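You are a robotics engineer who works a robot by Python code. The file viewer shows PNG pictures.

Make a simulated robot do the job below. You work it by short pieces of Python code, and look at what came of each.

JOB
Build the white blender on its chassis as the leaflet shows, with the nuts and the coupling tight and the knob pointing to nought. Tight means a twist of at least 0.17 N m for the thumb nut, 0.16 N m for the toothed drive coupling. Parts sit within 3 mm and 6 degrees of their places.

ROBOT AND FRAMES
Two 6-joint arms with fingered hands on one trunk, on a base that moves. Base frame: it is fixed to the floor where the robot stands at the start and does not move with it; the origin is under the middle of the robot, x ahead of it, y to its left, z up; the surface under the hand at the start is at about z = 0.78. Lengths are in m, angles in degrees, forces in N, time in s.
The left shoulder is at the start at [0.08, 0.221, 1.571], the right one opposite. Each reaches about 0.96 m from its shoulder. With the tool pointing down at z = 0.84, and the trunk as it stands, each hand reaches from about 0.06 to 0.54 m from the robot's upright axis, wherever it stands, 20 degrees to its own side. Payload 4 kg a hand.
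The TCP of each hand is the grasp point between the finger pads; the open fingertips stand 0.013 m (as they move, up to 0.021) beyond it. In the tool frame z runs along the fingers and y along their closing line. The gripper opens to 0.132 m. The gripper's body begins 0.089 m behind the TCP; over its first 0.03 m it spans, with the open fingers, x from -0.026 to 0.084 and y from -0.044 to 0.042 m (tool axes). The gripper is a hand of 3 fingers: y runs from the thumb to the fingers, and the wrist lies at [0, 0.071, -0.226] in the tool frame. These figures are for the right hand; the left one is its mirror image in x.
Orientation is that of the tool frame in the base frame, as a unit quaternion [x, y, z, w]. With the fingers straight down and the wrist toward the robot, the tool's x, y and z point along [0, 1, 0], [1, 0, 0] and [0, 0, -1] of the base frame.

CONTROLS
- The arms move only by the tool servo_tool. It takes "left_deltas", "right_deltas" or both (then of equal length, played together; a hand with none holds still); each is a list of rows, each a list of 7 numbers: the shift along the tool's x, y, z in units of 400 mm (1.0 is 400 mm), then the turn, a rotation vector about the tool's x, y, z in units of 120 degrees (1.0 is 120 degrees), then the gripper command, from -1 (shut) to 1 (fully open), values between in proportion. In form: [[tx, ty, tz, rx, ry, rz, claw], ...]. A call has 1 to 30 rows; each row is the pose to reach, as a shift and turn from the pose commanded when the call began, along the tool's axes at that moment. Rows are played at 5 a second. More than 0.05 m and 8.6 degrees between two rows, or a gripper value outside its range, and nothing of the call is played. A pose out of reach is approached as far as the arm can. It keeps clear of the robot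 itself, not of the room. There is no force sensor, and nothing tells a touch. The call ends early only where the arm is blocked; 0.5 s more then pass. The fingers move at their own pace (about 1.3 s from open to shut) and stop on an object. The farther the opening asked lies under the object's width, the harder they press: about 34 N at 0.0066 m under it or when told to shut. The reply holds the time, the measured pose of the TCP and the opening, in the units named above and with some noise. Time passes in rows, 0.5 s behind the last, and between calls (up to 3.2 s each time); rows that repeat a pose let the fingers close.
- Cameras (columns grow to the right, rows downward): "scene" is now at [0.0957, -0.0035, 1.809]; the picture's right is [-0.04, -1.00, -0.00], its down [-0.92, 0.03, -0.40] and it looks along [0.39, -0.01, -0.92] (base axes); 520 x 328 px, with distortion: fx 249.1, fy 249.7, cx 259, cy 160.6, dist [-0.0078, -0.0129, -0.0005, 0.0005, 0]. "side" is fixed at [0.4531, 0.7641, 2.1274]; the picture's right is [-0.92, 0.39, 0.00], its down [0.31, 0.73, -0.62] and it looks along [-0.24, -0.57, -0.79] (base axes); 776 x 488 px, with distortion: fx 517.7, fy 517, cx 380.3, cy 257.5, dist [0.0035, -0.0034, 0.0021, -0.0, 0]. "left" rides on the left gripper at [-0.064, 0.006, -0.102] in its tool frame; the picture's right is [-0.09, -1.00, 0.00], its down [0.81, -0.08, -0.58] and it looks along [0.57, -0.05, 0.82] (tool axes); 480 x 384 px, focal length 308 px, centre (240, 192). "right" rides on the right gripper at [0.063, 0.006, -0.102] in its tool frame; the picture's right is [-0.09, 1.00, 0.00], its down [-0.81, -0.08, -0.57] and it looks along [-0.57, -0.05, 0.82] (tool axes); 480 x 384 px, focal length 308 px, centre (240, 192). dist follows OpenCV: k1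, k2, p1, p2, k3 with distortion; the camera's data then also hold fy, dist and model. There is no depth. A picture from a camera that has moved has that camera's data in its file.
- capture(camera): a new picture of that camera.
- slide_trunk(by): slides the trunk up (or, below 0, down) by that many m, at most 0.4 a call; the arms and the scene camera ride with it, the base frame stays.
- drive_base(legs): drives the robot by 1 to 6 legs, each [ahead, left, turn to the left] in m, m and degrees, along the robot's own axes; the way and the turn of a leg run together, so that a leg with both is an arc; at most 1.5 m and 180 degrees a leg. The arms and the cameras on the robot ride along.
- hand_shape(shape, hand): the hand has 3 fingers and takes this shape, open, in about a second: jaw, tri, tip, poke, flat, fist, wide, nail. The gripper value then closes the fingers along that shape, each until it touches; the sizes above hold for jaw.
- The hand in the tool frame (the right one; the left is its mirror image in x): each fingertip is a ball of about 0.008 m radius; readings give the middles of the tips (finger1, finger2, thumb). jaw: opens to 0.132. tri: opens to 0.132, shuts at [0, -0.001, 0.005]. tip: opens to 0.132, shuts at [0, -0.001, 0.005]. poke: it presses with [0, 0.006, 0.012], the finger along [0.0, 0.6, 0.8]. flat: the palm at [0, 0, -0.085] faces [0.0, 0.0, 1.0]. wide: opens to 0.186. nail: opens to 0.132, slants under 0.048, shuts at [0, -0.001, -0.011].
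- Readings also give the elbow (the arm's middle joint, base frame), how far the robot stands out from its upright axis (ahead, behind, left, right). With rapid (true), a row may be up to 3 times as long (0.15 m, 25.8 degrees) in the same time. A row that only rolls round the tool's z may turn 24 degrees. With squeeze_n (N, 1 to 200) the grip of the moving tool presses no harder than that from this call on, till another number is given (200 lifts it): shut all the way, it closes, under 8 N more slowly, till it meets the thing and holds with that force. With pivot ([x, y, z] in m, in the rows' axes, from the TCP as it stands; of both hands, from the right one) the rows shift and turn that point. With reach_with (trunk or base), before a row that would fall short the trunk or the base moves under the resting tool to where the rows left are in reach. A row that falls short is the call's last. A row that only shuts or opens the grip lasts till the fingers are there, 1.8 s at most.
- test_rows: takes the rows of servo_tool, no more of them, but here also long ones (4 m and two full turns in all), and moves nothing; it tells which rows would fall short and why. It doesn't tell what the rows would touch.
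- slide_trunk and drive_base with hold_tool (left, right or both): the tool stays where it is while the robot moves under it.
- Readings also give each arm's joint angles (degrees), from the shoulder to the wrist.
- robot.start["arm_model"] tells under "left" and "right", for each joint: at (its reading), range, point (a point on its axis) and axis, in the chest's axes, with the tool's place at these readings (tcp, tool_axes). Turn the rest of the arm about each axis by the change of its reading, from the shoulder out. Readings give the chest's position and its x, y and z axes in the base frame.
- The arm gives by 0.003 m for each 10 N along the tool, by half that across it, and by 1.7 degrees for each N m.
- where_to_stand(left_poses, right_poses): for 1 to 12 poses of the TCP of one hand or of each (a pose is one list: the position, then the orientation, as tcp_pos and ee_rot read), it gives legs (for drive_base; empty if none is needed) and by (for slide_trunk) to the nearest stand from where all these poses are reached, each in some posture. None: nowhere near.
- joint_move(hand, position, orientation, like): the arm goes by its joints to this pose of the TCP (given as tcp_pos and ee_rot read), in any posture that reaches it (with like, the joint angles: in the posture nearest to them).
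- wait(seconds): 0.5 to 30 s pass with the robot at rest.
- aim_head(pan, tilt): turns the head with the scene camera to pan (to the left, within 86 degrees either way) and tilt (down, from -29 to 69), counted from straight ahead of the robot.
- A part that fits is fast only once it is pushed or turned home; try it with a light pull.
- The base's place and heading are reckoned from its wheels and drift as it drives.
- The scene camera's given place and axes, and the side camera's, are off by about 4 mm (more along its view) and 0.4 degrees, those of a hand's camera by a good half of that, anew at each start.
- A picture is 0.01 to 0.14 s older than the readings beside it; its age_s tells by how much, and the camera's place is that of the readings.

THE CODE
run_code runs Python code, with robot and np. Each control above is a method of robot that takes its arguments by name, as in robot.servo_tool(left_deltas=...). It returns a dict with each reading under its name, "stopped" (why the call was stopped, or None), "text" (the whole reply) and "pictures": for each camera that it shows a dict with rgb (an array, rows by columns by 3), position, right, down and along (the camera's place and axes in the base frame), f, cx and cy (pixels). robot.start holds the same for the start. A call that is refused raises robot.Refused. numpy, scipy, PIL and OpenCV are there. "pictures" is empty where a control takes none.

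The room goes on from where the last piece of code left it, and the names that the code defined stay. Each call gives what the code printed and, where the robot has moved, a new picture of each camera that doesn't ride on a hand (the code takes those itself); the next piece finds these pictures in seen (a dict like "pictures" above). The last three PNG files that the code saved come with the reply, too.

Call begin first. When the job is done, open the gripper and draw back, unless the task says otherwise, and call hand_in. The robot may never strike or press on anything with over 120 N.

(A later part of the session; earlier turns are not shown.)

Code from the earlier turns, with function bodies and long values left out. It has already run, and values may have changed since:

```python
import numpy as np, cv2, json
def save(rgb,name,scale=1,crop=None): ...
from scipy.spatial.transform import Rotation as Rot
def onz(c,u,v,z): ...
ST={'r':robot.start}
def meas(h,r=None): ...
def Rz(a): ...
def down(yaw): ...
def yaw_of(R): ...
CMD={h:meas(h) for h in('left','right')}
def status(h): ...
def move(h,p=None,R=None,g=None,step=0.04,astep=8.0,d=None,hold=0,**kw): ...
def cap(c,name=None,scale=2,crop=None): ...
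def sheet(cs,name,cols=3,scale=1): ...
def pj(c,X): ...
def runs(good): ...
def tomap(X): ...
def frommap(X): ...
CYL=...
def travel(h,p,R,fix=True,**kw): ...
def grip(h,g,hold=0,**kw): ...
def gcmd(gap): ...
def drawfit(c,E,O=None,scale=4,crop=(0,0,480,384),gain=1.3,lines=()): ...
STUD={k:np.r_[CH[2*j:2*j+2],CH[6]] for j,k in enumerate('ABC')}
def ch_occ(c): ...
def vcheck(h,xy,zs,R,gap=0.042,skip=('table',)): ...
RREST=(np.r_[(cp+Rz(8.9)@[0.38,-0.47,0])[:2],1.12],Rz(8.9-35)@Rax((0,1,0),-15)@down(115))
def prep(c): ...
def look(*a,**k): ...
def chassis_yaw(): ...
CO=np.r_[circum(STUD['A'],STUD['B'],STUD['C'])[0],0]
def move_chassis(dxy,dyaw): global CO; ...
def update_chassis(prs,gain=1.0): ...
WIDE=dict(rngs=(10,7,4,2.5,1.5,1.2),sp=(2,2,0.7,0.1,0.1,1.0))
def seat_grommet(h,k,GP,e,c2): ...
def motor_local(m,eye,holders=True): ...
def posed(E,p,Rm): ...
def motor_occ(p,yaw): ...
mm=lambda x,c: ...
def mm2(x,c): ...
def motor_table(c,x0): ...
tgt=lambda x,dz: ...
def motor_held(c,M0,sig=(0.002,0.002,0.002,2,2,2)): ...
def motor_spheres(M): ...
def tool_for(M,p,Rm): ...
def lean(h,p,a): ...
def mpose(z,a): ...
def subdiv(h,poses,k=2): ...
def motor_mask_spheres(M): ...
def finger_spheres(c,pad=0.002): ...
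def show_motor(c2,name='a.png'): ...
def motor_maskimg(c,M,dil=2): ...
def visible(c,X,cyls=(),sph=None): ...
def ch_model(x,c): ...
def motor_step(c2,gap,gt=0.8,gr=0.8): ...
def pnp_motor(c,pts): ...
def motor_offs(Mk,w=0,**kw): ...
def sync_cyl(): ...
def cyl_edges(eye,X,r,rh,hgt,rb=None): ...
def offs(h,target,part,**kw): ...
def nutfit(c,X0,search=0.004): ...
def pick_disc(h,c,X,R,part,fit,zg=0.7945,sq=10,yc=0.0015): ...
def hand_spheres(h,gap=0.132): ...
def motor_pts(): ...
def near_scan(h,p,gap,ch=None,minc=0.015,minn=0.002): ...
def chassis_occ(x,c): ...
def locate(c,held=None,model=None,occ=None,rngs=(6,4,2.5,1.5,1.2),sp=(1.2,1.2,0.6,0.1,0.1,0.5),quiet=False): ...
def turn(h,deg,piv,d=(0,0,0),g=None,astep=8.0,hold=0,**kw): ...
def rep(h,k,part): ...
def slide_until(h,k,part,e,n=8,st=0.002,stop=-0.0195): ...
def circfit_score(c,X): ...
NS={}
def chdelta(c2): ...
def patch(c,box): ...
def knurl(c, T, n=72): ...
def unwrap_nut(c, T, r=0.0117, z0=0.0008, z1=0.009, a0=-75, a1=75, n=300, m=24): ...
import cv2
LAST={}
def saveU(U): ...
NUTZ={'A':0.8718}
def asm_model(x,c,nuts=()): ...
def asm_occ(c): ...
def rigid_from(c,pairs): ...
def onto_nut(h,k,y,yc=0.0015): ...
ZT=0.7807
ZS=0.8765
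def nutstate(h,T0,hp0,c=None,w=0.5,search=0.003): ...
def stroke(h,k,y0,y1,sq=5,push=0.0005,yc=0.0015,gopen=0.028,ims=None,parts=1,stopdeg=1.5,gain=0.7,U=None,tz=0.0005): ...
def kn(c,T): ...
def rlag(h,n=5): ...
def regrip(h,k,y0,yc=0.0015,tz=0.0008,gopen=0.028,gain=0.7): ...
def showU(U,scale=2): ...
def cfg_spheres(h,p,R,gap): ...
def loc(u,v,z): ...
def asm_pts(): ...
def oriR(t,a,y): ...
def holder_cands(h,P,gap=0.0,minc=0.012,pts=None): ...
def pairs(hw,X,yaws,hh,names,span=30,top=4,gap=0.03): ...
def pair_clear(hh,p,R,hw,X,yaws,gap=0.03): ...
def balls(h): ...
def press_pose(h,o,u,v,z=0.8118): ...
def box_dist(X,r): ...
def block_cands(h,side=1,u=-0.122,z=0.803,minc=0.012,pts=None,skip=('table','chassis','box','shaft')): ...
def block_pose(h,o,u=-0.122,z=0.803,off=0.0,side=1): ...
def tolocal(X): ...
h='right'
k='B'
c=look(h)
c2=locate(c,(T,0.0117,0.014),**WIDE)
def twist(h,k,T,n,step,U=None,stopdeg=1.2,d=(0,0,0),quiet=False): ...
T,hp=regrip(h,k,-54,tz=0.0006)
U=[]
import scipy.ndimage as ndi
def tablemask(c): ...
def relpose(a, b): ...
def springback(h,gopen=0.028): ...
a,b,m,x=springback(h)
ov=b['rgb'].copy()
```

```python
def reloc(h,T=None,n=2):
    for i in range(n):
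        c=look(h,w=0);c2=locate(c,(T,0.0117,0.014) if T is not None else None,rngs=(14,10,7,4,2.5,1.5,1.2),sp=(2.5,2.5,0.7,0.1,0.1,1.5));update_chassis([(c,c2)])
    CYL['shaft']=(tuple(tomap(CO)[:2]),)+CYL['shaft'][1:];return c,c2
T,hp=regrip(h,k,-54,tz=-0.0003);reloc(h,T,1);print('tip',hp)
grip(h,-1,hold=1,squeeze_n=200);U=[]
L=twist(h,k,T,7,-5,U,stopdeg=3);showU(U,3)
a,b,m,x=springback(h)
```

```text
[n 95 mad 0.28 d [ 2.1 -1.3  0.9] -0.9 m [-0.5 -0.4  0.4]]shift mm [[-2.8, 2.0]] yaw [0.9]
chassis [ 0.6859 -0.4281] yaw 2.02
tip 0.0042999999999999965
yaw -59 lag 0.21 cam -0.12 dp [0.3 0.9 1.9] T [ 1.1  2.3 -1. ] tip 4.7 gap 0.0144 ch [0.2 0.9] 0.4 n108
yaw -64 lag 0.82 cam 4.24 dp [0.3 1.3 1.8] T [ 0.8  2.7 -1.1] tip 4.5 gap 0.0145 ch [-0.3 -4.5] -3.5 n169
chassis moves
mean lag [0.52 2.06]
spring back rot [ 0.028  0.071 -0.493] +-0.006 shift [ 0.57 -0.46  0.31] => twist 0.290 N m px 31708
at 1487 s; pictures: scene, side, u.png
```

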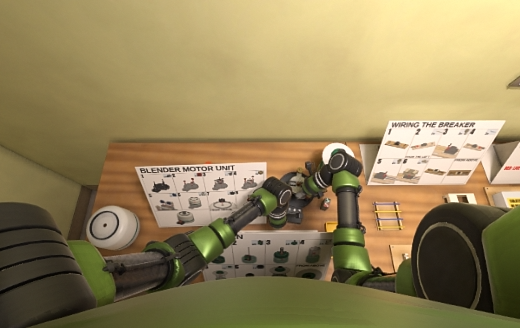

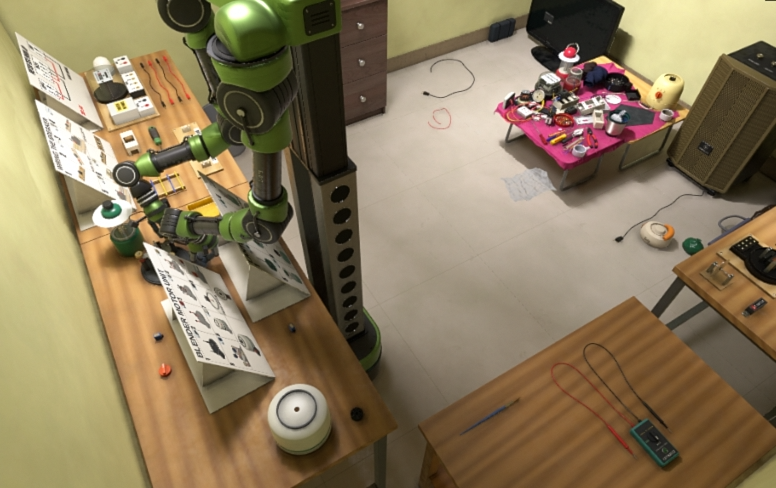

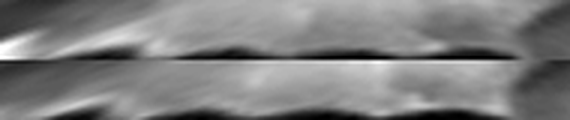

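```python
def shifted(c,dxy,dyaw):
    # camera moved as if the chassis had moved by (dxy,dyaw)
    Rm=Rz(-dyaw);o=np.r_[CO[:2],0];f=lambda X:Rm@(X-o-np.r_[dxy,0])+o;d=dict(c)
    for k_ in('position','tp'): d[k_]=f(c[k_])
    for k_ in('right','down','along','tR'): d[k_]=Rm@c[k_]
    return d
def reloc(h,held=None,c=None,yaws=(0,-3,3),sh=((0,0),),upd_=True,**kw):
    c=c or look(h);best=None
    for y in yaws:
      for s in sh:
        c2=locate(shifted(c,s,y),held,quiet=True,**WIDE,**kw);n=c2['O'][2].sum()
        if best is None or n>best[0]: best=(n,c2)
    c2=best[1];c2['raw']=c;print('n',best[0],end=' ')
    if upd_:
        update_chassis([(c,c2)]);CYL['shaft']=(tuple(tomap(CO)[:2]),)+CYL['shaft'][1:];c2=locate(c,held,quiet=True,**kw)
    return c,c2
grip(h,gcmd(0.032));move(h,d=(0,0,0.04),step=0.01,verbose=False)
move_chassis(np.array([-0.0003,-0.0045]),-3.5)
c,c2=reloc(h)
cl=look('left');cl2=locate(cl,**WIDE);print(np.round(tolocal(cl2['tp']+cl['tips']@cl2['tR'].T)*1000,1).tolist())
pL,RL=meas('left')
print(runs(near_scan('right',np.r_[STUD['C'][:2],0.873],0.03)),pair_clear('left',pL,RL,'right',np.r_[STUD['C'][:2],0.873],[-140,-120,-100,-80,-60,-40]))
sheet([drawfit(cl2,asm_model(cl2['moff'],cl2),cl2['O'],1),drawfit(c2,asm_model(c2['moff'],c2),c2['O'],1)],'a.png',cols=2)
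```

```text
chassis [ 0.6856 -0.4326] yaw -1.48
n 220 shift mm [[1.4, -0.4]] yaw [0.08]
chassis [ 0.687 -0.433] yaw -1.40
[n 58 mad 0.21 d [1.8 1.4 0.2] 0.5 m [0. 0. 0.]][[-120.2, 37.9, 803.8], [-119.2, 60.9, 800.4], [-120.1, 48.8, 804.1]]
[(-140, -35), (65, 145), (-180, -180)] [(-140, 46), (-120, 61), (-100, 69), (-80, 71), (-60, 71), (-40, 71)]
at 1494 s; pictures: scene, side, a.png
```

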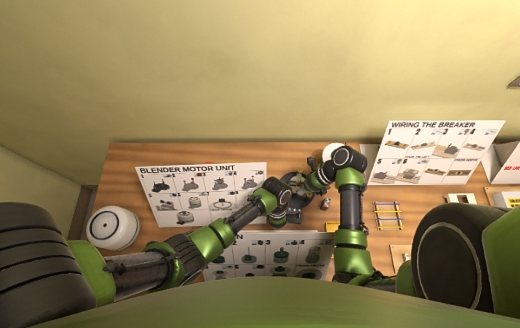

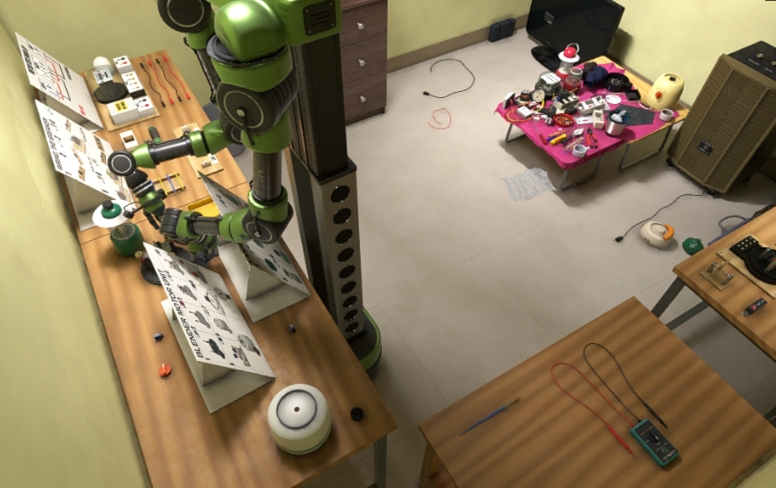

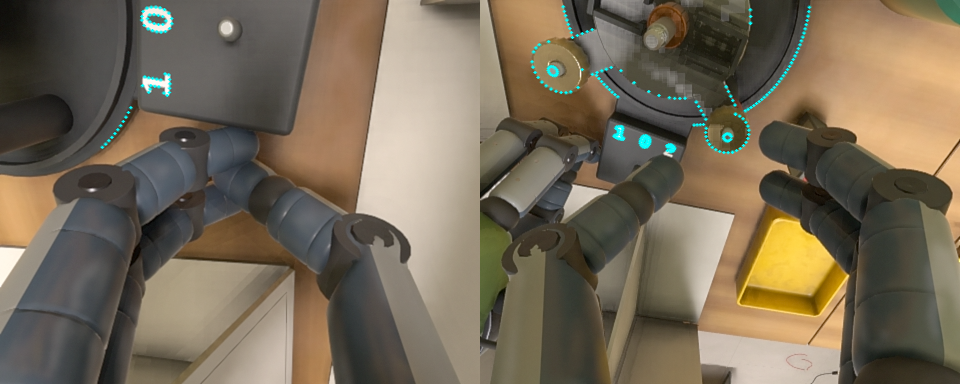

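```python
k='C';R=down(-75)
travel(h,np.r_[STUD[k][:2],0.915]-R[:,1]*0.0015,R,fix=False,iters=3000,minc=0.018)
NS[k]['hp']=0.0043;NUTZ[k]=ZS-0.0043
onto_nut(h,k,-75)
T,hp=regrip(h,k,-50,tz=0.0);print('tip',hp);grip(h,-1,hold=1,squeeze_n=200);U=[]
L=twist(h,k,T,8,-8,U,stopdeg=3);showU(U,2)
a,b,m,x=springback(h)
ov=b['rgb'].copy();ov[m]=(ov[m]*0.6+np.array([0,100,0])).astype(np.uint8)
sheet([a['rgb'],ov],'a.png',cols=2)
```

```text
plan right: 4 rows, clear (0.013, 'arm', (0, 24)) goal q [  4.  -1.   0.  92.  40. -97.  83.] max tilt 4
onto [ 2.1  0.6 11.2] 273
onto [ 0.9 -0.2  5.9] 237
tip 0.0037999999999999974
yaw -58 lag -0.06 cam 0.62 dp [-0.8 -2.9 -0.7] T [ 1.6  3.  -0.8] tip 4.5 gap 0.0125 ch [ 0.  -3.3] -0.7 n167
yaw -66 lag 0.13 cam 0.67 dp [-0.5 -2.6 -0.7] T [ 1.2  2.5 -0.3] tip 4.4 gap 0.0124 ch [ 0.3 -2.6] -0.6 n161
yaw -74 lag 0.55 cam 1.11 dp [ 0.1 -3.1  0.2] T [ 0.9  2.4 -0.3] tip 3.8 gap 0.0119 ch [ 0.1 -2.6] -0.7 n181
yaw -82 lag 0.26 cam 0.81 dp [ 0.4 -2.8  0.3] T [1.  2.4 0.1] tip 4.3 gap 0.0119 ch [ 0.1 -2.9] -0.5 n208
yaw -90 lag 0.46 cam 0.74 dp [-0.5 -1.2 -0.3] T [ 1.4  2.3 -0.4] tip 4.3 gap 0.0119 ch [ 0.3 -2.8] -0.3 n197
yaw -98 lag 0.32 cam 0.56 dp [-0.2 -1.3 -0.4] T [ 1.5  2.2 -0.8] tip 4.3 gap 0.0116 ch [ 0.  -2.2] -0.3 n190
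yaw -106 lag 0.49 cam 0.98 dp [-0.4 -1.3 -0.4] T [1.  2.2 0.1] tip 4.5 gap 0.0116 ch [-0.3 -2. ] -0.6 n163
yaw -114 lag 0.35 cam 1.00 dp [-0.2 -0.5 -0.3] T [ 1.7  2.3 -1. ] tip 4.6 gap 0.0116 ch [-0.7 -2.5] -0.7 n163
mean lag [0.31 0.81]
spring back rot [ 0.005  0.143 -0.369] +-0.007 shift [-1.31  0.54  0.36] => twist 0.217 N m px 53565
at 1540 s; pictures: scene, side, u.png, a.png
```

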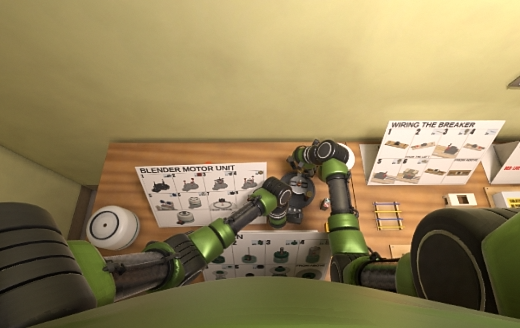

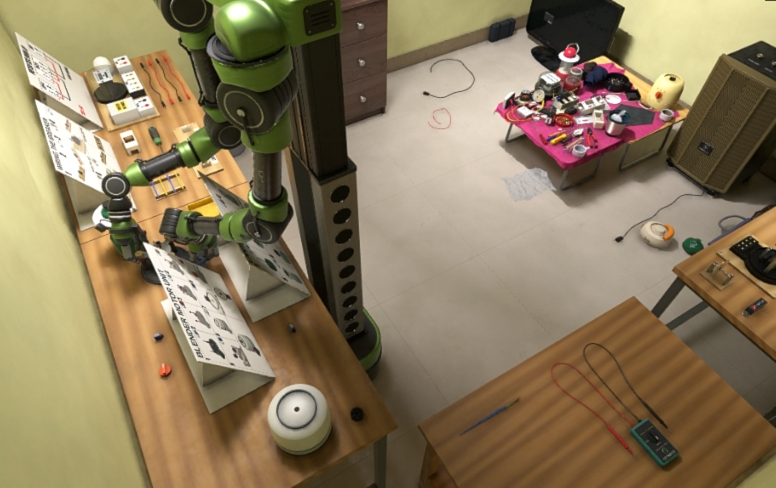

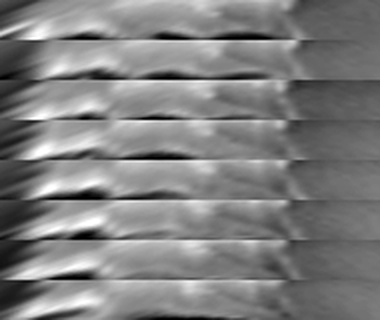

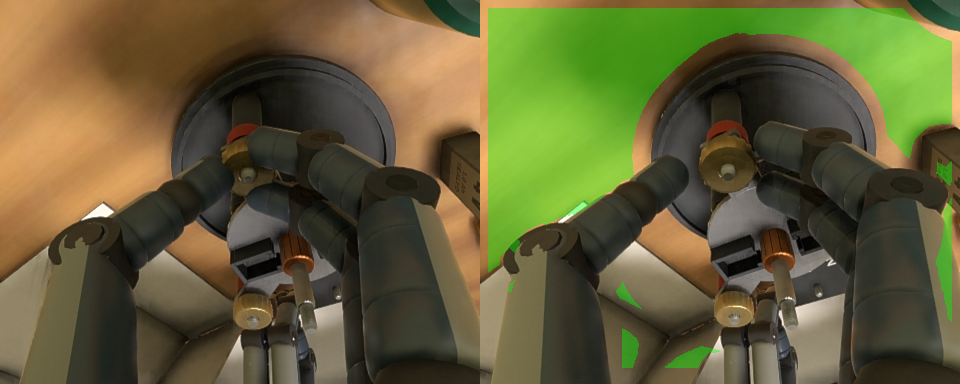

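```python
NS[k]['hp']=0.0044
T,hp=regrip(h,k,-55,tz=0.0);c,c2=reloc(h,(T,0.0117,0.014),yaws=(0,));print('tip',hp);grip(h,-1,hold=1,squeeze_n=200);U=[]
L=twist(h,k,T,7,-8,U,stopdeg=3);showU(U,2)
a,b,m,x=springback(h)
```

```text
n 199 shift mm [[-0.0, -2.3]] yaw [-0.53]
chassis [ 0.687  -0.4353] yaw -1.92
tip 0.004199999999999997
yaw -63 lag 0.18 cam 0.65 dp [-2.1 -2.1 -1.1] T [-0.5  1.6 -1.4] tip 3.9 gap 0.0157 ch [-1.2  0.1] -0.4 n181
yaw -71 lag 0.34 cam 0.92 dp [-2.1 -2.1 -1.2] T [-0.3  1.7 -1.5] tip 3.9 gap 0.016 ch [-1.5 -0.6] -0.6 n183
yaw -79 lag 0.59 cam 0.71 dp [-1.3 -2.5 -1.1] T [-0.3  1.7 -1.4] tip 3.8 gap 0.0161 ch [-0.5 -0.8] -0.2 n179
yaw -87 lag -0.02 cam 0.11 dp [-0.4 -0.7  0.3] T [-0.5  2.7 -0.2] tip 3.8 gap 0.0161 ch [ 0.7 -0.2] -0.2 n202
yaw -95 lag -0.04 cam 0.39 dp [ 1.6 -0.5 -0.7] T [-1.5  3.6 -0.6] tip 3.9 gap 0.0143 ch [ 1.  -0.7] -0.5 n190
yaw -103 lag -0.33 cam 0.34 dp [1.5 0.8 2.9] T [-2.5  5.9  2.9] tip 3.5 gap 0.0113 ch [-1.2 -3.8] -0.7 n169
yaw -111 lag 0.02 cam 0.23 dp [ 2.2 -0.   4.1] T [-4.7  5.4  4.1] tip 2.4 gap 0.0095 ch [-0.9 -3.5] -0.1 n150
mean lag [0.11 0.48]
spring back rot [ 0.144 -0.219 -0.145] +-0.007 shift [ 1.75 -0.71  1.63] => twist 0.085 N m px 54898
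at 1578 s; pictures: scene, side, u.png
```

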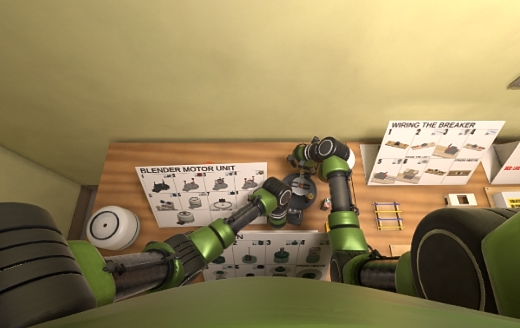

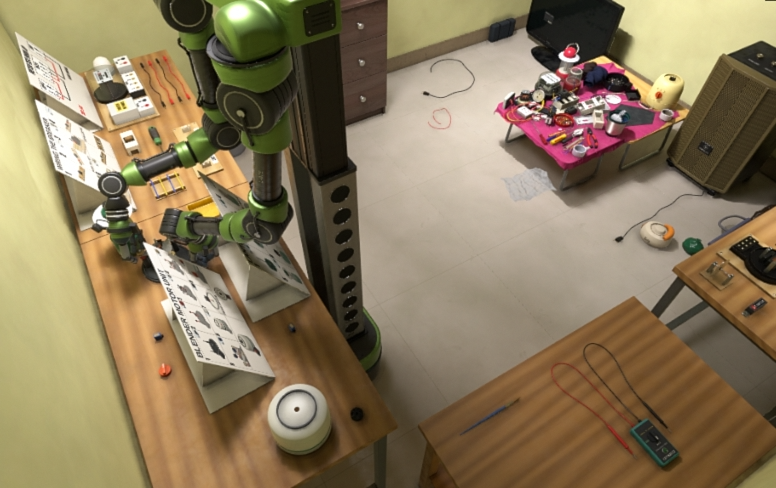

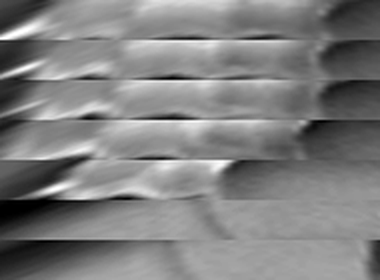

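```python
grip(h,gcmd(0.032));move(h,d=(0,0,0.012),step=0.006,verbose=False)
c,c2=reloc(h,yaws=(0,-2,2))
onto_nut(h,k,-95)
T,hp=regrip(h,k,-70,tz=0.0);print('tip',hp);grip(h,-1,hold=1,squeeze_n=200);U=[]
L=twist(h,k,T,3,-5,U,stopdeg=3);showU(U,2)
a,b,m,x=springback(h)
sheet([a['rgb'],b['rgb']],'a.png',cols=2)
```

```text
n 229 shift mm [[4.5, -2.8]] yaw [2.24]
chassis [ 0.6915 -0.4381] yaw 0.32
onto [-0.7  1.4 10.6] 261
onto [ 0.  -0.6  4.8] 247
tip 0.004499999999999997
yaw -75 lag 0.06 cam 0.19 dp [-1.   0.3 -1.1] T [-0.3  2.1 -0.8] tip 3.9 gap 0.0132 ch [0.1 1. ] -0.1 n177
yaw -80 lag 0.10 cam 0.93 dp [-0.8 -0.8 -0.1] T [-0.9  3.5 -0.3] tip 3.7 gap 0.0117 ch [-0.1 -0.8] -0.9 n198
yaw -85 lag 0.62 cam 1.92 dp [-0.3 -2.9 -0.3] T [-0.9  3.7 -0.7] tip 3.6 gap 0.0116 ch [ 0.6 -2.3] -1.3 n202
mean lag [0.26 1.01]
spring back rot [ 0.183  0.085 -0.813] +-0.005 shift [0.16 0.1  0.76] => twist 0.479 N m px 43106
at 1617 s; pictures: scene, side, u.png, a.png
```

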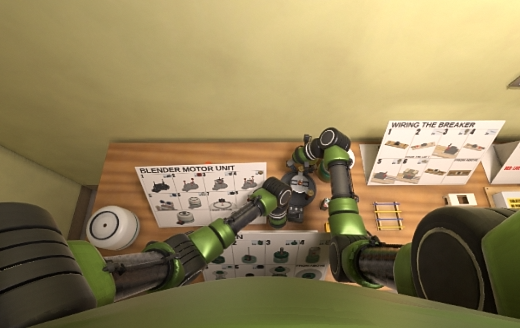

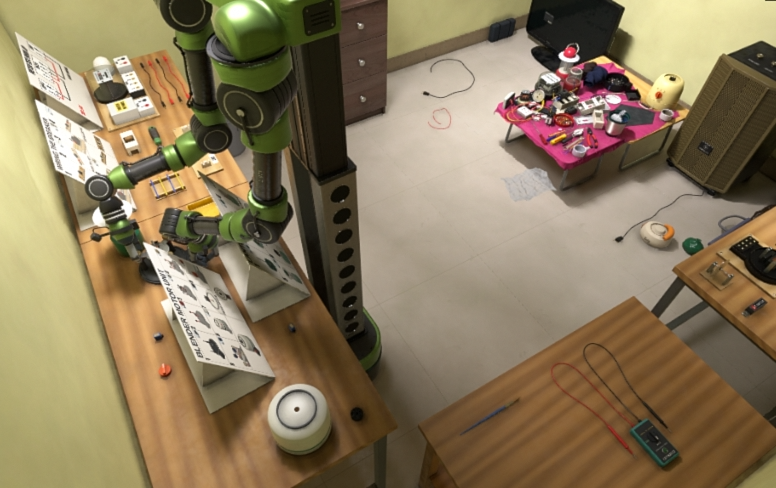

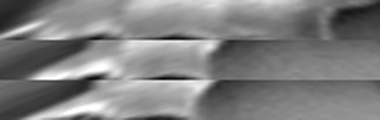

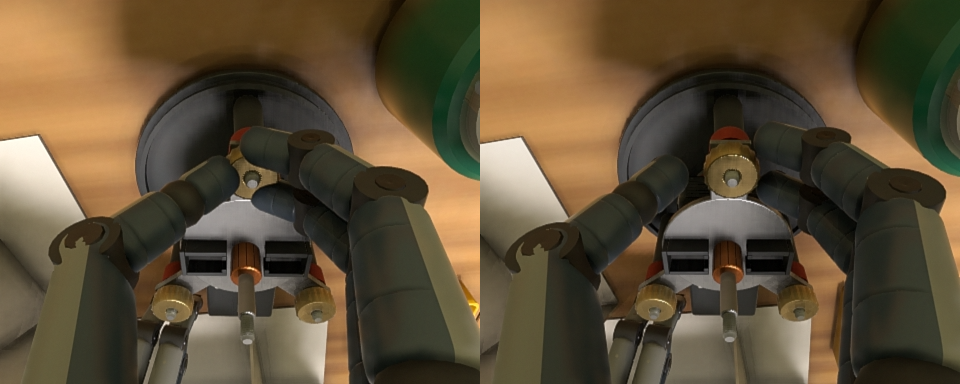

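```python
T,hp=regrip(h,k,-85,tz=0.001);c,c2=reloc(h,(T,0.0117,0.014),yaws=(0,-2))
print(runs(near_scan('left',np.r_[STUD['A'][:2],0.873],0.03)),runs(near_scan('right',np.r_[STUD['C'][:2],0.873],0.03)))
def pair_clear(hh,p,R,hw,X,yaws,gap=0.03,gh=0.0):
    S,r=cfg_spheres(hh,p,R,gh);o=[]
    for y in yaws:
        W=cfg_spheres(hw,np.array(X)-down(y)[:,1]*0.0015,down(y),gap);o.append((y,int(1000*(np.linalg.norm(S[:,None]-W[0][None],axis=-1)-r[:,None]-W[1][None]).min())))
    return o
for y in(-100,-85,-70,-55,-40):
    print(y,pair_clear('right',np.r_[STUD['C'][:2],0.873],down(y),'left',np.r_[STUD['A'][:2],0.873],[-140,-125,-110,-95,-80],gh=0.016),pair_clear('right',np.r_[STUD['C'][:2],0.873],down(y),'left',np.r_[STUD['A'][:2],0.915],[-140,-110],gh=0.016))
```

```text
n 223 shift mm [[0.6, -1.4]] yaw [-1.13]
chassis [ 0.6921 -0.4395] yaw -0.81
[(-150, -85)] [(-135, -35), (65, 145)]
-100 [(-140, -25), (-125, -38), (-110, -50), (-95, -60), (-80, -61)] [(-140, -26), (-110, -48)]
-85 [(-140, -22), (-125, -34), (-110, -46), (-95, -53), (-80, -58)] [(-140, -28), (-110, -48)]
-70 [(-140, -22), (-125, -35), (-110, -43), (-95, -51), (-80, -55)] [(-140, -32), (-110, -50)]
-55 [(-140, -27), (-125, -36), (-110, -46), (-95, -51), (-80, -56)] [(-140, -39), (-110, -57)]
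-40 [(-140, -31), (-125, -42), (-110, -48), (-95, -55), (-80, -58)] [(-140, -44), (-110, -64)]
at 1627 s; pictures: scene, side
```

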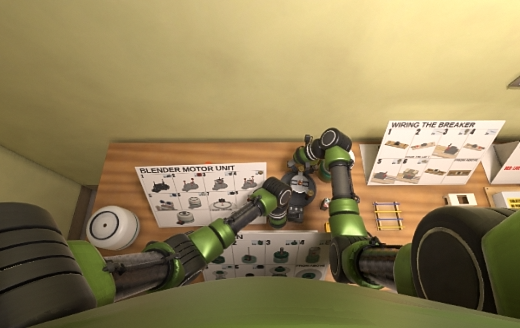

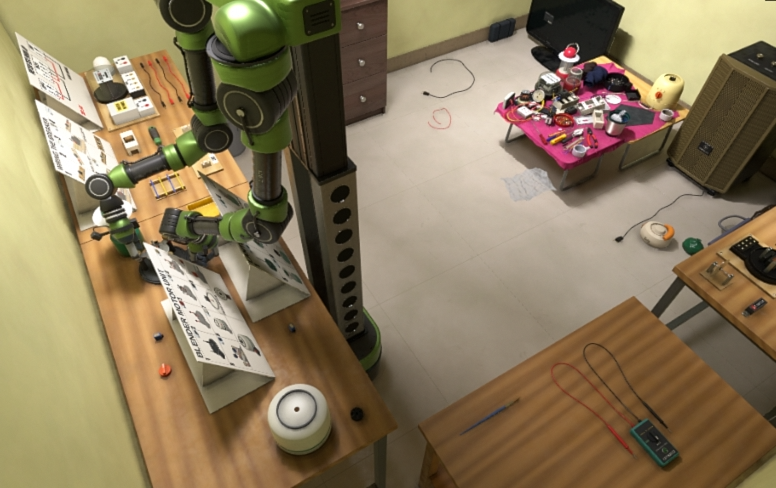

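```python
grip(h,gcmd(0.032));move(h,d=(0,0,0.05),step=0.012,verbose=False)
travel('right',*RREST,fix=False,iters=3000,minc=0.02)
h='left';k='A'
move(h,d=Rz(chassis_yaw())@[0,0.003,0],verbose=False);move(h,d=(0,0,0.05),step=0.012,verbose=False)
grip(h,gcmd(0.032),squeeze_n=200);R=down(-115)
travel(h,np.r_[STUD[k][:2],0.915]-R[:,1]*0.0015,R,fix=False,iters=3000,minc=0.02)
c,c2=reloc(h,yaws=(0,-2,2))
sheet([drawfit(c2,asm_model(c2['moff'],c2),c2['O'],1)],'a.png',cols=1)
```

```text
plan right: 28 rows, clear (0.023, 'fixed', (21, 0)) goal q [  28.   -5.    0.  129.  -39.  -93. -116.] max tilt 56
plan left: 21 rows, clear (0.022, 'shaft', (136, 9)) goal q [ -58.   15.    0.   72.  -37. -103.  -69.] max tilt 37
n 257 shift mm [[-1.2, 0.3]] yaw [-0.13]
chassis [ 0.691  -0.4392] yaw -0.95
at 1649 s; pictures: scene, side, a.png
```

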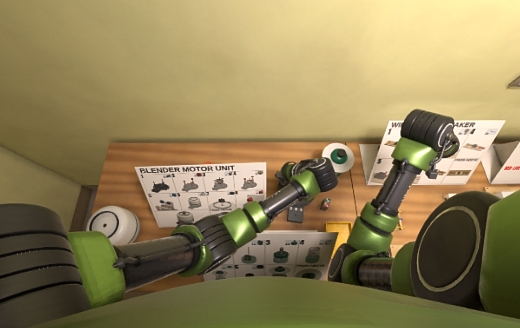

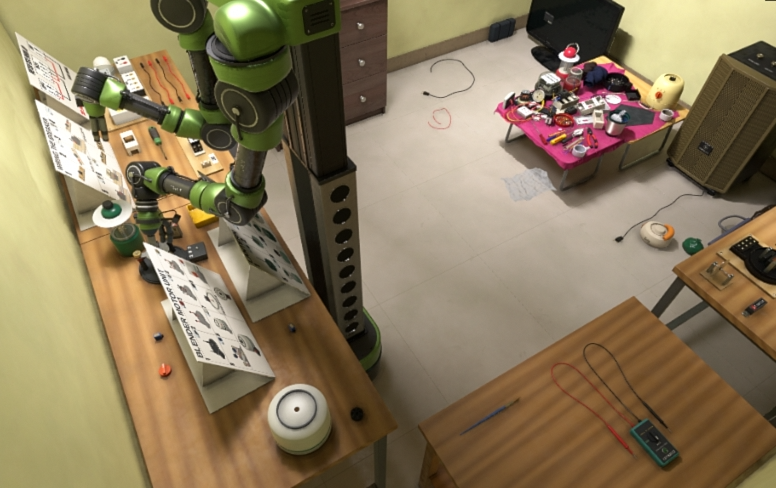

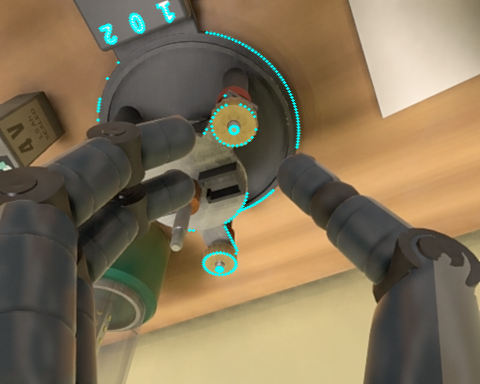

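```python
def twist(h,k,T,n,step,U=None,stopdeg=1.2,d=(0,0,0),quiet=False):
    S=NS[k];T2=T;out=[];g0=ST['r'][h+'_finger_gap']
    for j in range(n):
        turn(h,step,np.r_[T[:2],0],d=d if j==0 else (0,0,0));p,R=meas(h);m=np.r_[np.degrees(Rot.from_matrix(R@CMD[h][1].T).as_rotvec()),(p-CMD[h][0])*1000]
        T2,hp2,c,im2=nutstate(h,T2,S['hp'],w=0)
        if U is not None: U.append(kn(c,T2))
        c2=locate(c,(T2,0.0117,0.014),quiet=True,**WIDE);dd,dy=chdelta(c2);LAST['c2']=c2
        lc=np.degrees(Rot.from_matrix(c2['tR']@CMD[h][1].T).as_rotvec()[2]);out.append((m[2],lc))
        if not quiet: print(f"yaw {yaw_of(CMD[h][1]):.0f} lag {m[2]:.2f} cam {lc:.2f} dp {np.round(m[3:],1)} T {np.round(T2*1000,1)} tip {hp2*1000:.1f} gap {ST['r'][h+'_finger_gap']} ch {np.round(dd*1000,1)} {dy:.1f} n{c2['O'][2].sum()}")
        if abs(dy)>stopdeg or np.linalg.norm(dd)>0.0045: print('chassis moves');break
        if ST['r'][h+'_finger_gap']<g0-0.0022 or np.linalg.norm((T2-T)[:2])>0.0028: print('grip rolls');break
    print('mean lag',np.round(np.mean(out,0),2));return out
NS[k]['hp']=0.0042;NUTZ[k]=ZS-0.0042
onto_nut(h,k,-115)
T,hp=regrip(h,k,-94,tz=0.0005);print('tip',hp);grip(h,-1,hold=1,squeeze_n=200);U=[]
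L=twist(h,k,T,8,-6,U,stopdeg=2,d=(0,0,-0.0015));showU(U,2)
a,b,m,x=springback(h)
```

```text
onto [-1.2 -1.2  9.2] 246
onto [-0.2  0.3  6.1] 244
tip 0.004099999999999996
yaw -100 lag 0.24 cam 0.14 dp [ 0.7  0.9 -0.2] T [ 0.2  2.7 -0.5] tip 4.1 gap 0.0141 ch [0.3 0.6] 0.1 n202
yaw -106 lag 0.60 cam 0.61 dp [0.3 0.6 0. ] T [ 0.4  2.6 -0.2] tip 4.1 gap 0.014 ch [-0.3  0.5] 0.0 n219
yaw -112 lag 0.32 cam 0.24 dp [0.3 0.7 0. ] T [-0.1  2.7 -0.9] tip 4.2 gap 0.014 ch [-0.3  0.5] 0.2 n229
yaw -118 lag 0.46 cam 0.31 dp [0.3 0.8 0. ] T [ 0.5  2.5 -0.1] tip 4.1 gap 0.0138 ch [-0.9  0.9] 0.2 n233
yaw -124 lag 0.54 cam 0.37 dp [ 0.5 -1.1 -0.5] T [ 0.1  2.4 -0.8] tip 4.1 gap 0.0138 ch [-0.3 -0.3] 0.2 n224
yaw -130 lag 0.48 cam 0.37 dp [ 0.5 -1.1 -0.4] T [ 0.1  2.3 -0.8] tip 4.1 gap 0.0137 ch [-0.5 -0.4] 0.1 n226
yaw -136 lag 0.35 cam 0.42 dp [ 0.5 -1.1 -0.4] T [ 0.3  2.4 -0.5] tip 4.1 gap 0.0137 ch [-1.4 -0.4] 0.0 n231
yaw -142 lag 0.66 cam 0.46 dp [ 0.7 -1.1 -0.4] T [-0.3  2.6 -1.1] tip 4.4 gap 0.0137 ch [-0.8 -0.5] 0.2 n226
mean lag [0.46 0.36]
spring back rot [ 0.021  0.097 -0.483] +-0.007 shift [-0.85 -0.82  0.39] => twist 0.284 N m px 39184
at 1665 s; pictures: scene, side, u.png
```

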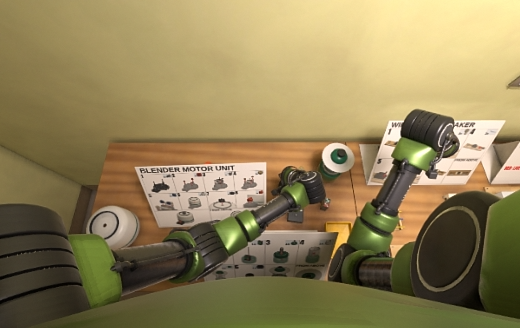

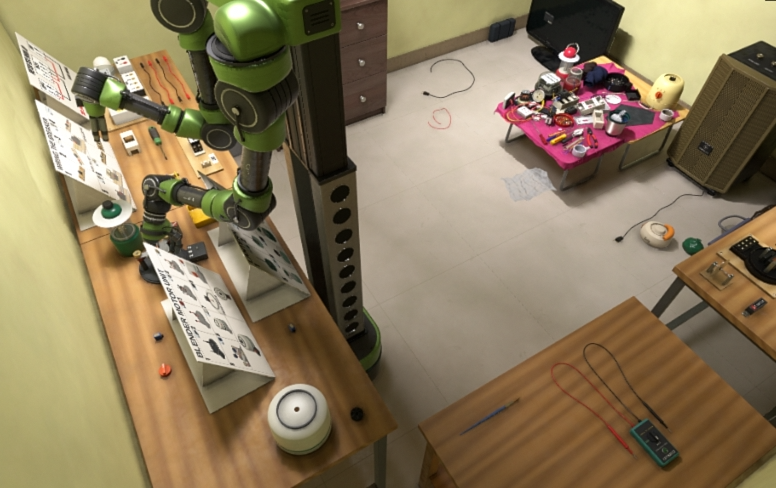

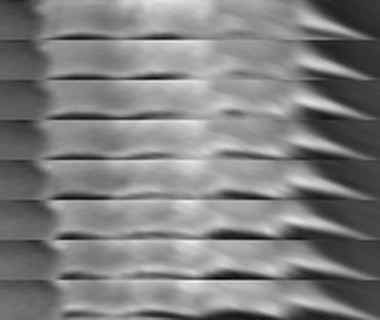

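```python
NS[k]['push']=0.0015
T,hp=regrip(h,k,-94,tz=0.0005);print('tip',hp);grip(h,-1,hold=1,squeeze_n=200);U=[]
L=twist(h,k,T,8,-6,U,stopdeg=2,d=(0,0,-0.0015));showU(U,2);NS[k]['push']=0.0015
a,b,m,x=springback(h)
```

```text
tip 0.0042999999999999965
yaw -100 lag 0.13 cam 1.43 dp [0.2 0.8 0.1] T [-0.5  2.3 -0.7] tip 6.1 gap 0.0068 ch [-2.1 -4.2] -1.4 n62
chassis moves
mean lag [0.13 1.43]
spring back rot [-0.706 -0.127 -0.601] +-0.017 shift [-0.53  2.21  4.56] => twist 0.354 N m px 31536
at 1672 s; pictures: scene, side, u.png
```

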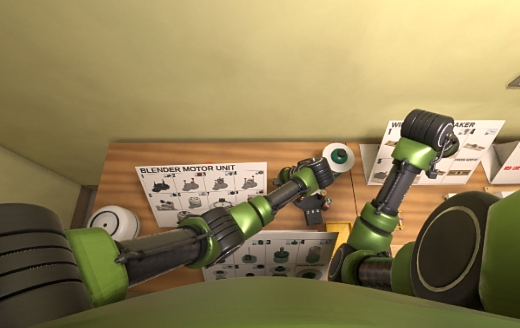

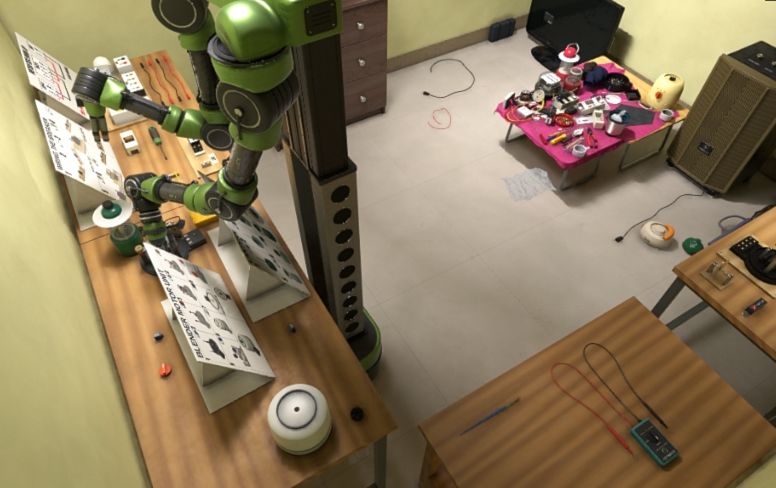

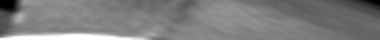

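```python
c=look(h);status(h)
sheet([a['rgb'],c['rgb']],'a.png',cols=2)
cs=cap('scene');cd=cap('side')
sheet([cv2.resize(cs['rgb'][140:250,260:370],None,fx=4.4,fy=4.4,interpolation=cv2.INTER_CUBIC),cv2.resize(cd['rgb'][180:290,110:220],None,fx=4.4,fy=4.4,interpolation=cv2.INTER_CUBIC)],'b.png',cols=2)
```

```text
at 1673 s; pictures: scene, side, a.png, b.png
```

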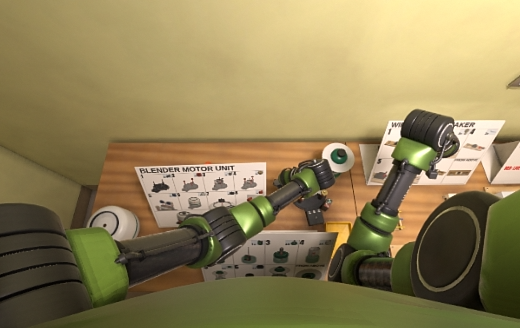

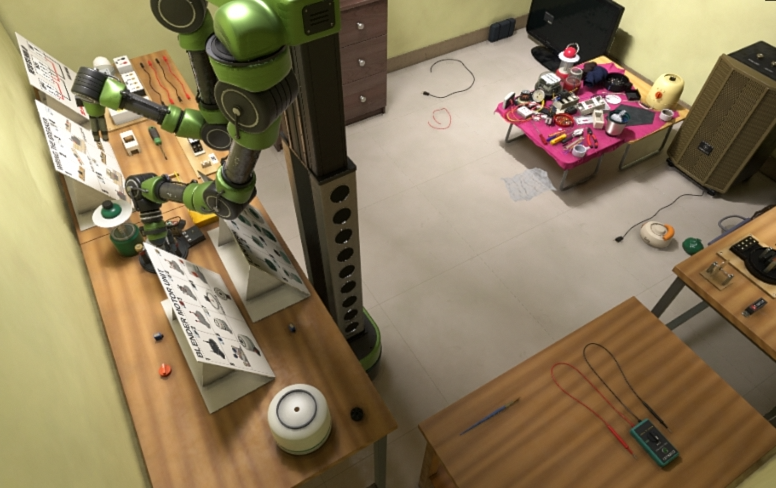

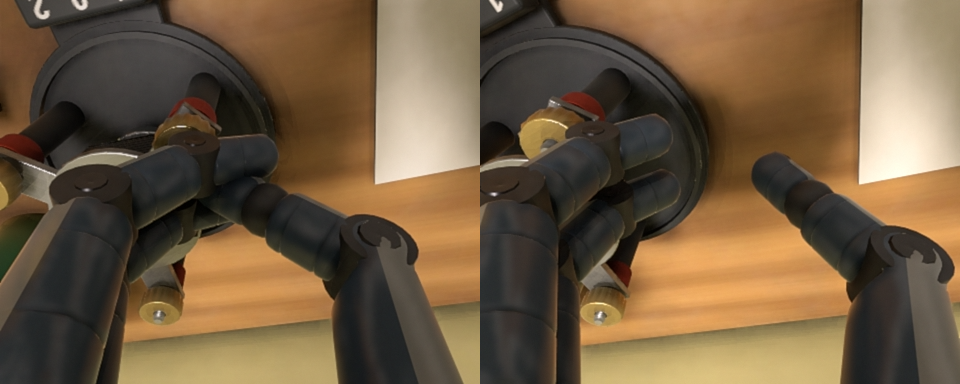

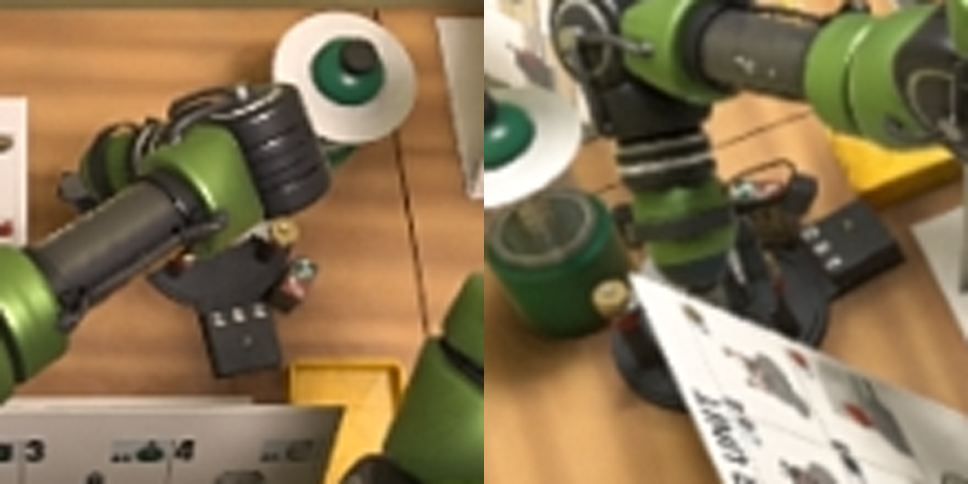

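```python
save(c['rgb'],'a.png',scale=3,crop=(0,0,300,384))
for nm,cc,pts in(('before',a,[((159,316),0.8768),((275,130),0.792),((225,57),0.792),((120,25),0.792),((31,110),0.792)]),('now',c,[((121,316),0.8768),((232,150),0.792),((190,62),0.792),((100,27),0.792),((215,205),0.792),((175,237),0.792)])):
    P=np.array([onz(cc,u,v,z) for (u,v),z in pts]);Q=P[1:,:2];A_=np.c_[2*Q,np.ones(len(Q))];s=np.linalg.lstsq(A_,(Q**2).sum(1),rcond=None)[0];print(nm,'rim centre',s[:2],'r',np.sqrt(s[2]+s[0]**2+s[1]**2),'C',P[0],np.linalg.norm(P[0,:2]-s[:2]))
print(c['tp'],c['tips'],CMD[h][0])
```

```text
before rim centre [ 0.6871 -0.4493] r 0.07903004390472113 C [ 0.7347 -0.4407  0.8768] 0.04841318662808837
now rim centre [ 0.6824 -0.478 ] r 0.07710423267602097 C [ 0.7326 -0.4619  0.8768] 0.05278006947805489
[ 0.6554 -0.3958  0.8708] [[-0.0129  0.0249  0.0061]
 [ 0.0116  0.0203  0.0047]
 [ 0.0002 -0.0229  0.0042]] [ 0.655  -0.3945  0.872 ]
at 1673 s; pictures: a.png
```

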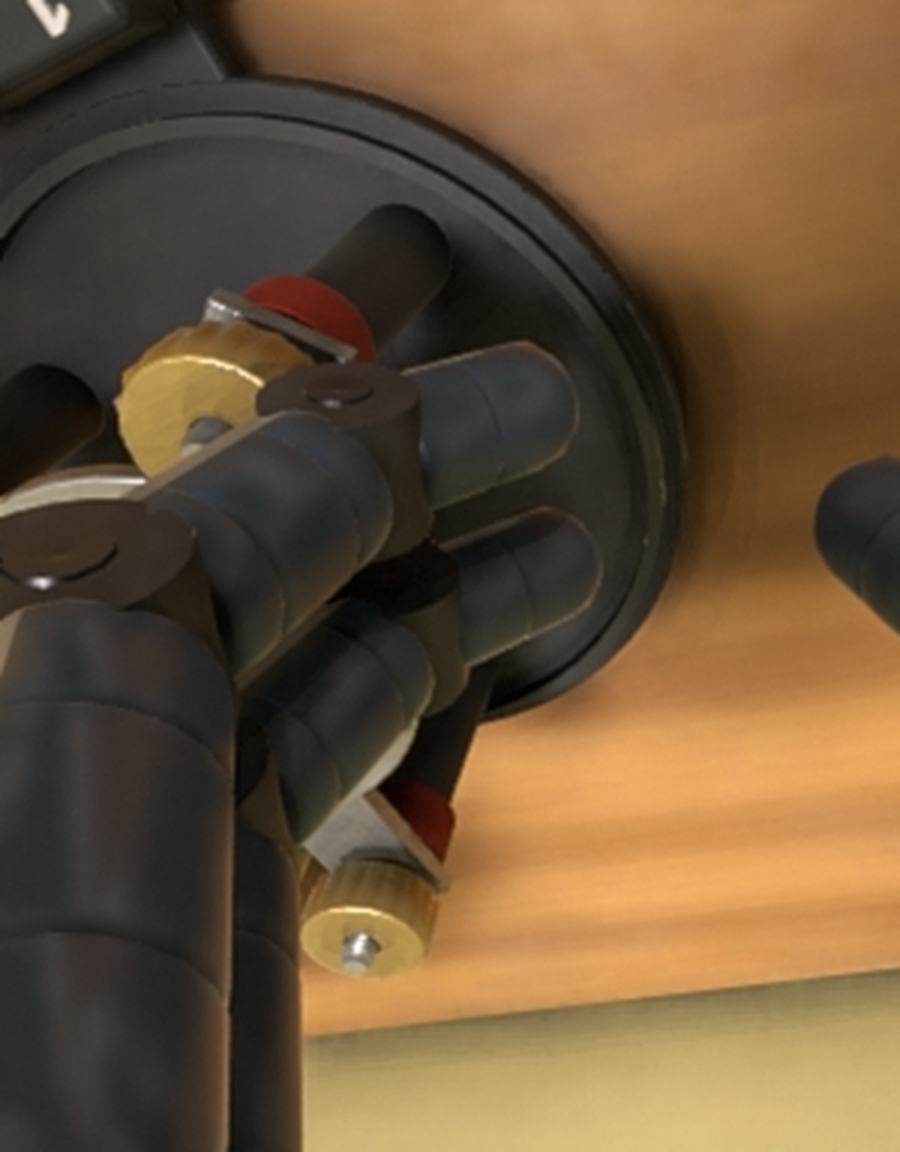

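```python
move(h,d=CMD[h][1]@[0,-0.010,0],step=0.003,verbose=False)
move(h,d=(0,0,0.055),step=0.01,verbose=False)
move_chassis(np.array([0.6824,-0.478])-CO[:2],18-chassis_yaw());CYL['shaft']=(tuple(tomap(CO)[:2]),)+CYL['shaft'][1:]
R=down(-115);p=np.r_[0.655,-0.445,0.945]
print(vcheck(h,p,[0.945],R,0.044))
move(h,d=(0,0,0.018),verbose=False);move(h,p,R,step=0.015,astep=4)
c,c2=reloc(h,yaws=(0,-3,3),sh=((0,0),(0.003,0),(-0.003,0)))
sheet([drawfit(c2,asm_model(c2['moff'],c2),c2['O'],2)],'a.png',cols=1)
```

```text
chassis [ 0.6824 -0.478 ] yaw 18.00
[(0.945, 7, 68, (0.026, 'arm', (0, 31)))]
left t=1678.2 p=[ 0.6549 -0.4469  0.9444] yaw=-115.1 err_mm=[-0.1 -1.9 -0.6] rot_err=[ 0.2  0.2 -0.1] gap=0.0266 q=[-62.6, 20.8, 0.0, 68.8, -36.3, -107.7, -67.0]
n 276 shift mm [[1.8, -3.5]] yaw [-0.69]
chassis [ 0.6842 -0.4815] yaw 17.31
at 1679 s; pictures: scene, side, a.png
```

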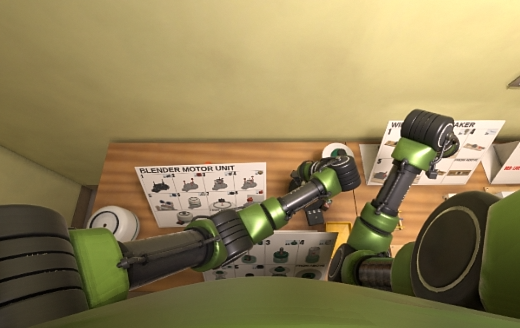

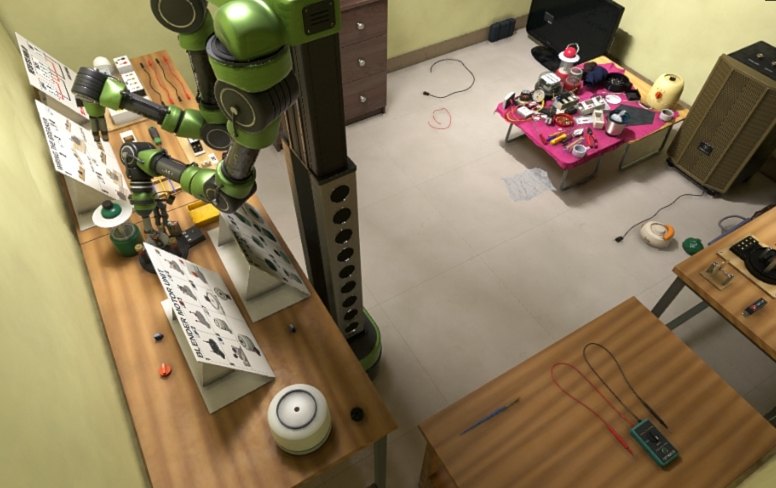

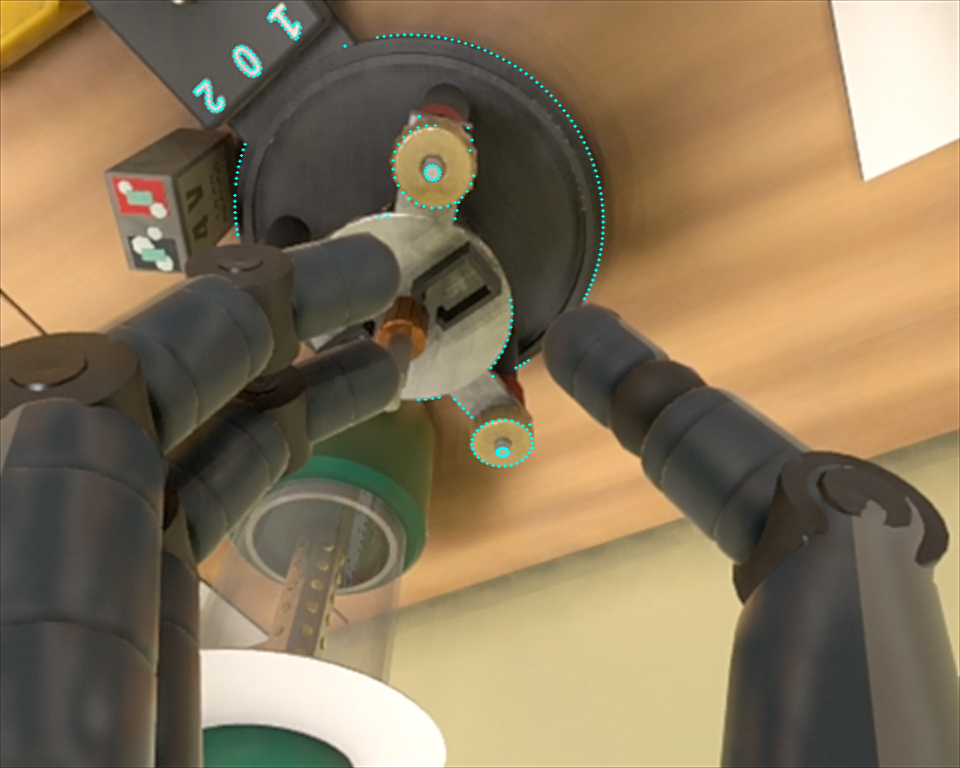

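```python
for z in(0.84,0.85): print(z,np.round(np.mean([onz(c,u/2,v/2,z) for u,v in[(108,173),(165,177),(182,270),(130,270)]],0),4))
print('old batt',frommap(np.r_[CYL['batt'][0],0.85]))
print(runs(near_scan('left',np.r_[STUD['A'][:2],0.8745],0.03)))
grip(h,gcmd(0.032));NS[k]['hp']=0.0043;NUTZ[k]=ZS-0.0043
R=down(-100);move(h,np.r_[STUD[k][:2],0.925]-R[:,1]*0.0015,R,step=0.015,astep=5,verbose=False)
onto_nut(h,k,-100)
T,hp=regrip(h,k,-100,tz=0.001);print(T,hp)
grip(h,gcmd(0.021),squeeze_n=20);print(ST['r'][h+'_finger_gap'])
tgt=np.array([0.686,-0.433,0])+Rz(131+2)@[0.0557,0,0];D=(tgt-STUD[k])*[1,1,0];print(D)
move(h,d=D*0.4,step=0.003,verbose=False)
c=look(h);T2,hp,_,im=nutstate(h,T,0.0043,c=c);print(T2)
sheet([c['rgb']],'a.png',cols=1)
```

```text
0.84 [ 0.6302 -0.5578  0.84  ]
0.85 [ 0.6285 -0.5513  0.85  ]
old batt [ 0.6375 -0.5513  0.85  ]
[(-160, -65), (50, 125)]
onto [-2.1  0.7 11.8] 256
onto [ 1.2 -0.1  5.2] 258
[0.0005 0.0016 0.0011] 0.0042999999999999965
0.0198
[ 0.0111  0.0599 -0.    ]
[0.0004 0.0047 0.0008]
at 1692 s; pictures: scene, side, a.png
```

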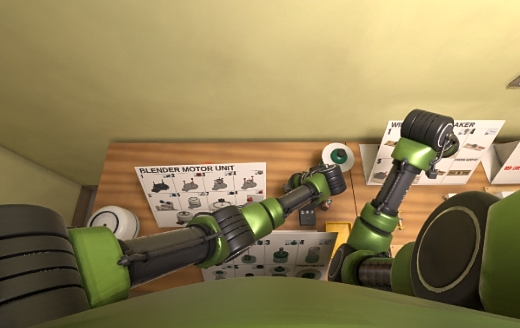

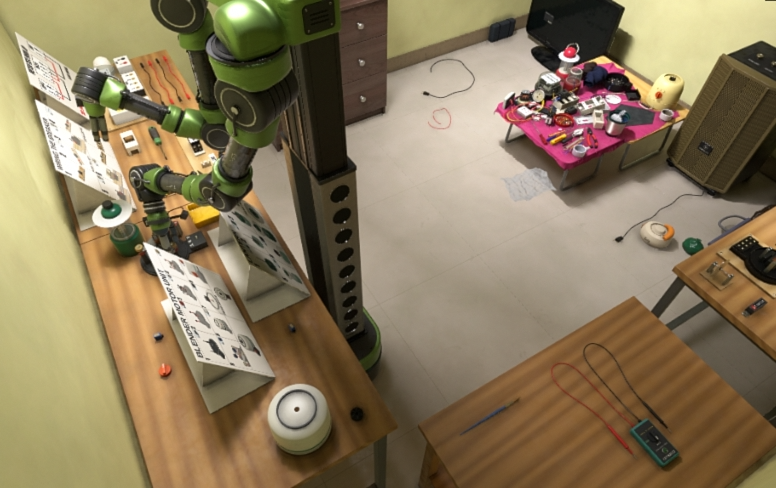

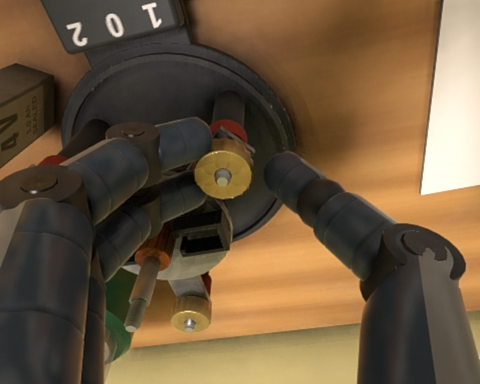

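```python
def reloc_at(h,k,T,yaws):
    c=look(h);A_=c['tp']+c['tR']@T;best=None
    for y in yaws:
        a0=STUD[k][:2]-CO[:2];dy=y-chassis_yaw();s=A_[:2]-Rz(dy)[:2,:2]@a0-CO[:2]
        c2=locate(shifted(c,s,dy),(T,0.0117,0.014),quiet=True,**WIDE);n=c2['O'][2].sum()
        if best is None or n>best[0]: best=(n,c2)
    c2=best[1];c2['raw']=c;print('n',best[0],end=' ');update_chassis([(c,c2)]);CYL['shaft']=(tuple(tomap(CO)[:2]),)+CYL['shaft'][1:];return c,c2
reloc_at(h,k,T2,(2,6,10))
turn(h,-10,np.r_[T2[:2],0])
D=(tgt+[0.003,0.004,0]-STUD[k])*[1,1,0];print(D)
move(h,d=D,step=0.003,verbose=False)
c=look(h);T2,hp,_,im=nutstate(h,T2,0.0043,c=c);print(T2)
c,c2=reloc_at(h,k,T2,(-12,-8,-4,0,4))
sheet([c['rgb']],'a.png',cols=1)
```

```text
n 242 shift mm [[-0.9, 10.5]] yaw [-9.63]
chassis [ 0.6833 -0.471 ] yaw 7.67
[ 0.0095  0.0459 -0.    ]
[0.0013 0.0046 0.0022]
n 193 shift mm [[-8.1, 32.8]] yaw [-24.42]
chassis [ 0.6752 -0.4383] yaw -16.75
at 1699 s; pictures: scene, side, a.png
```

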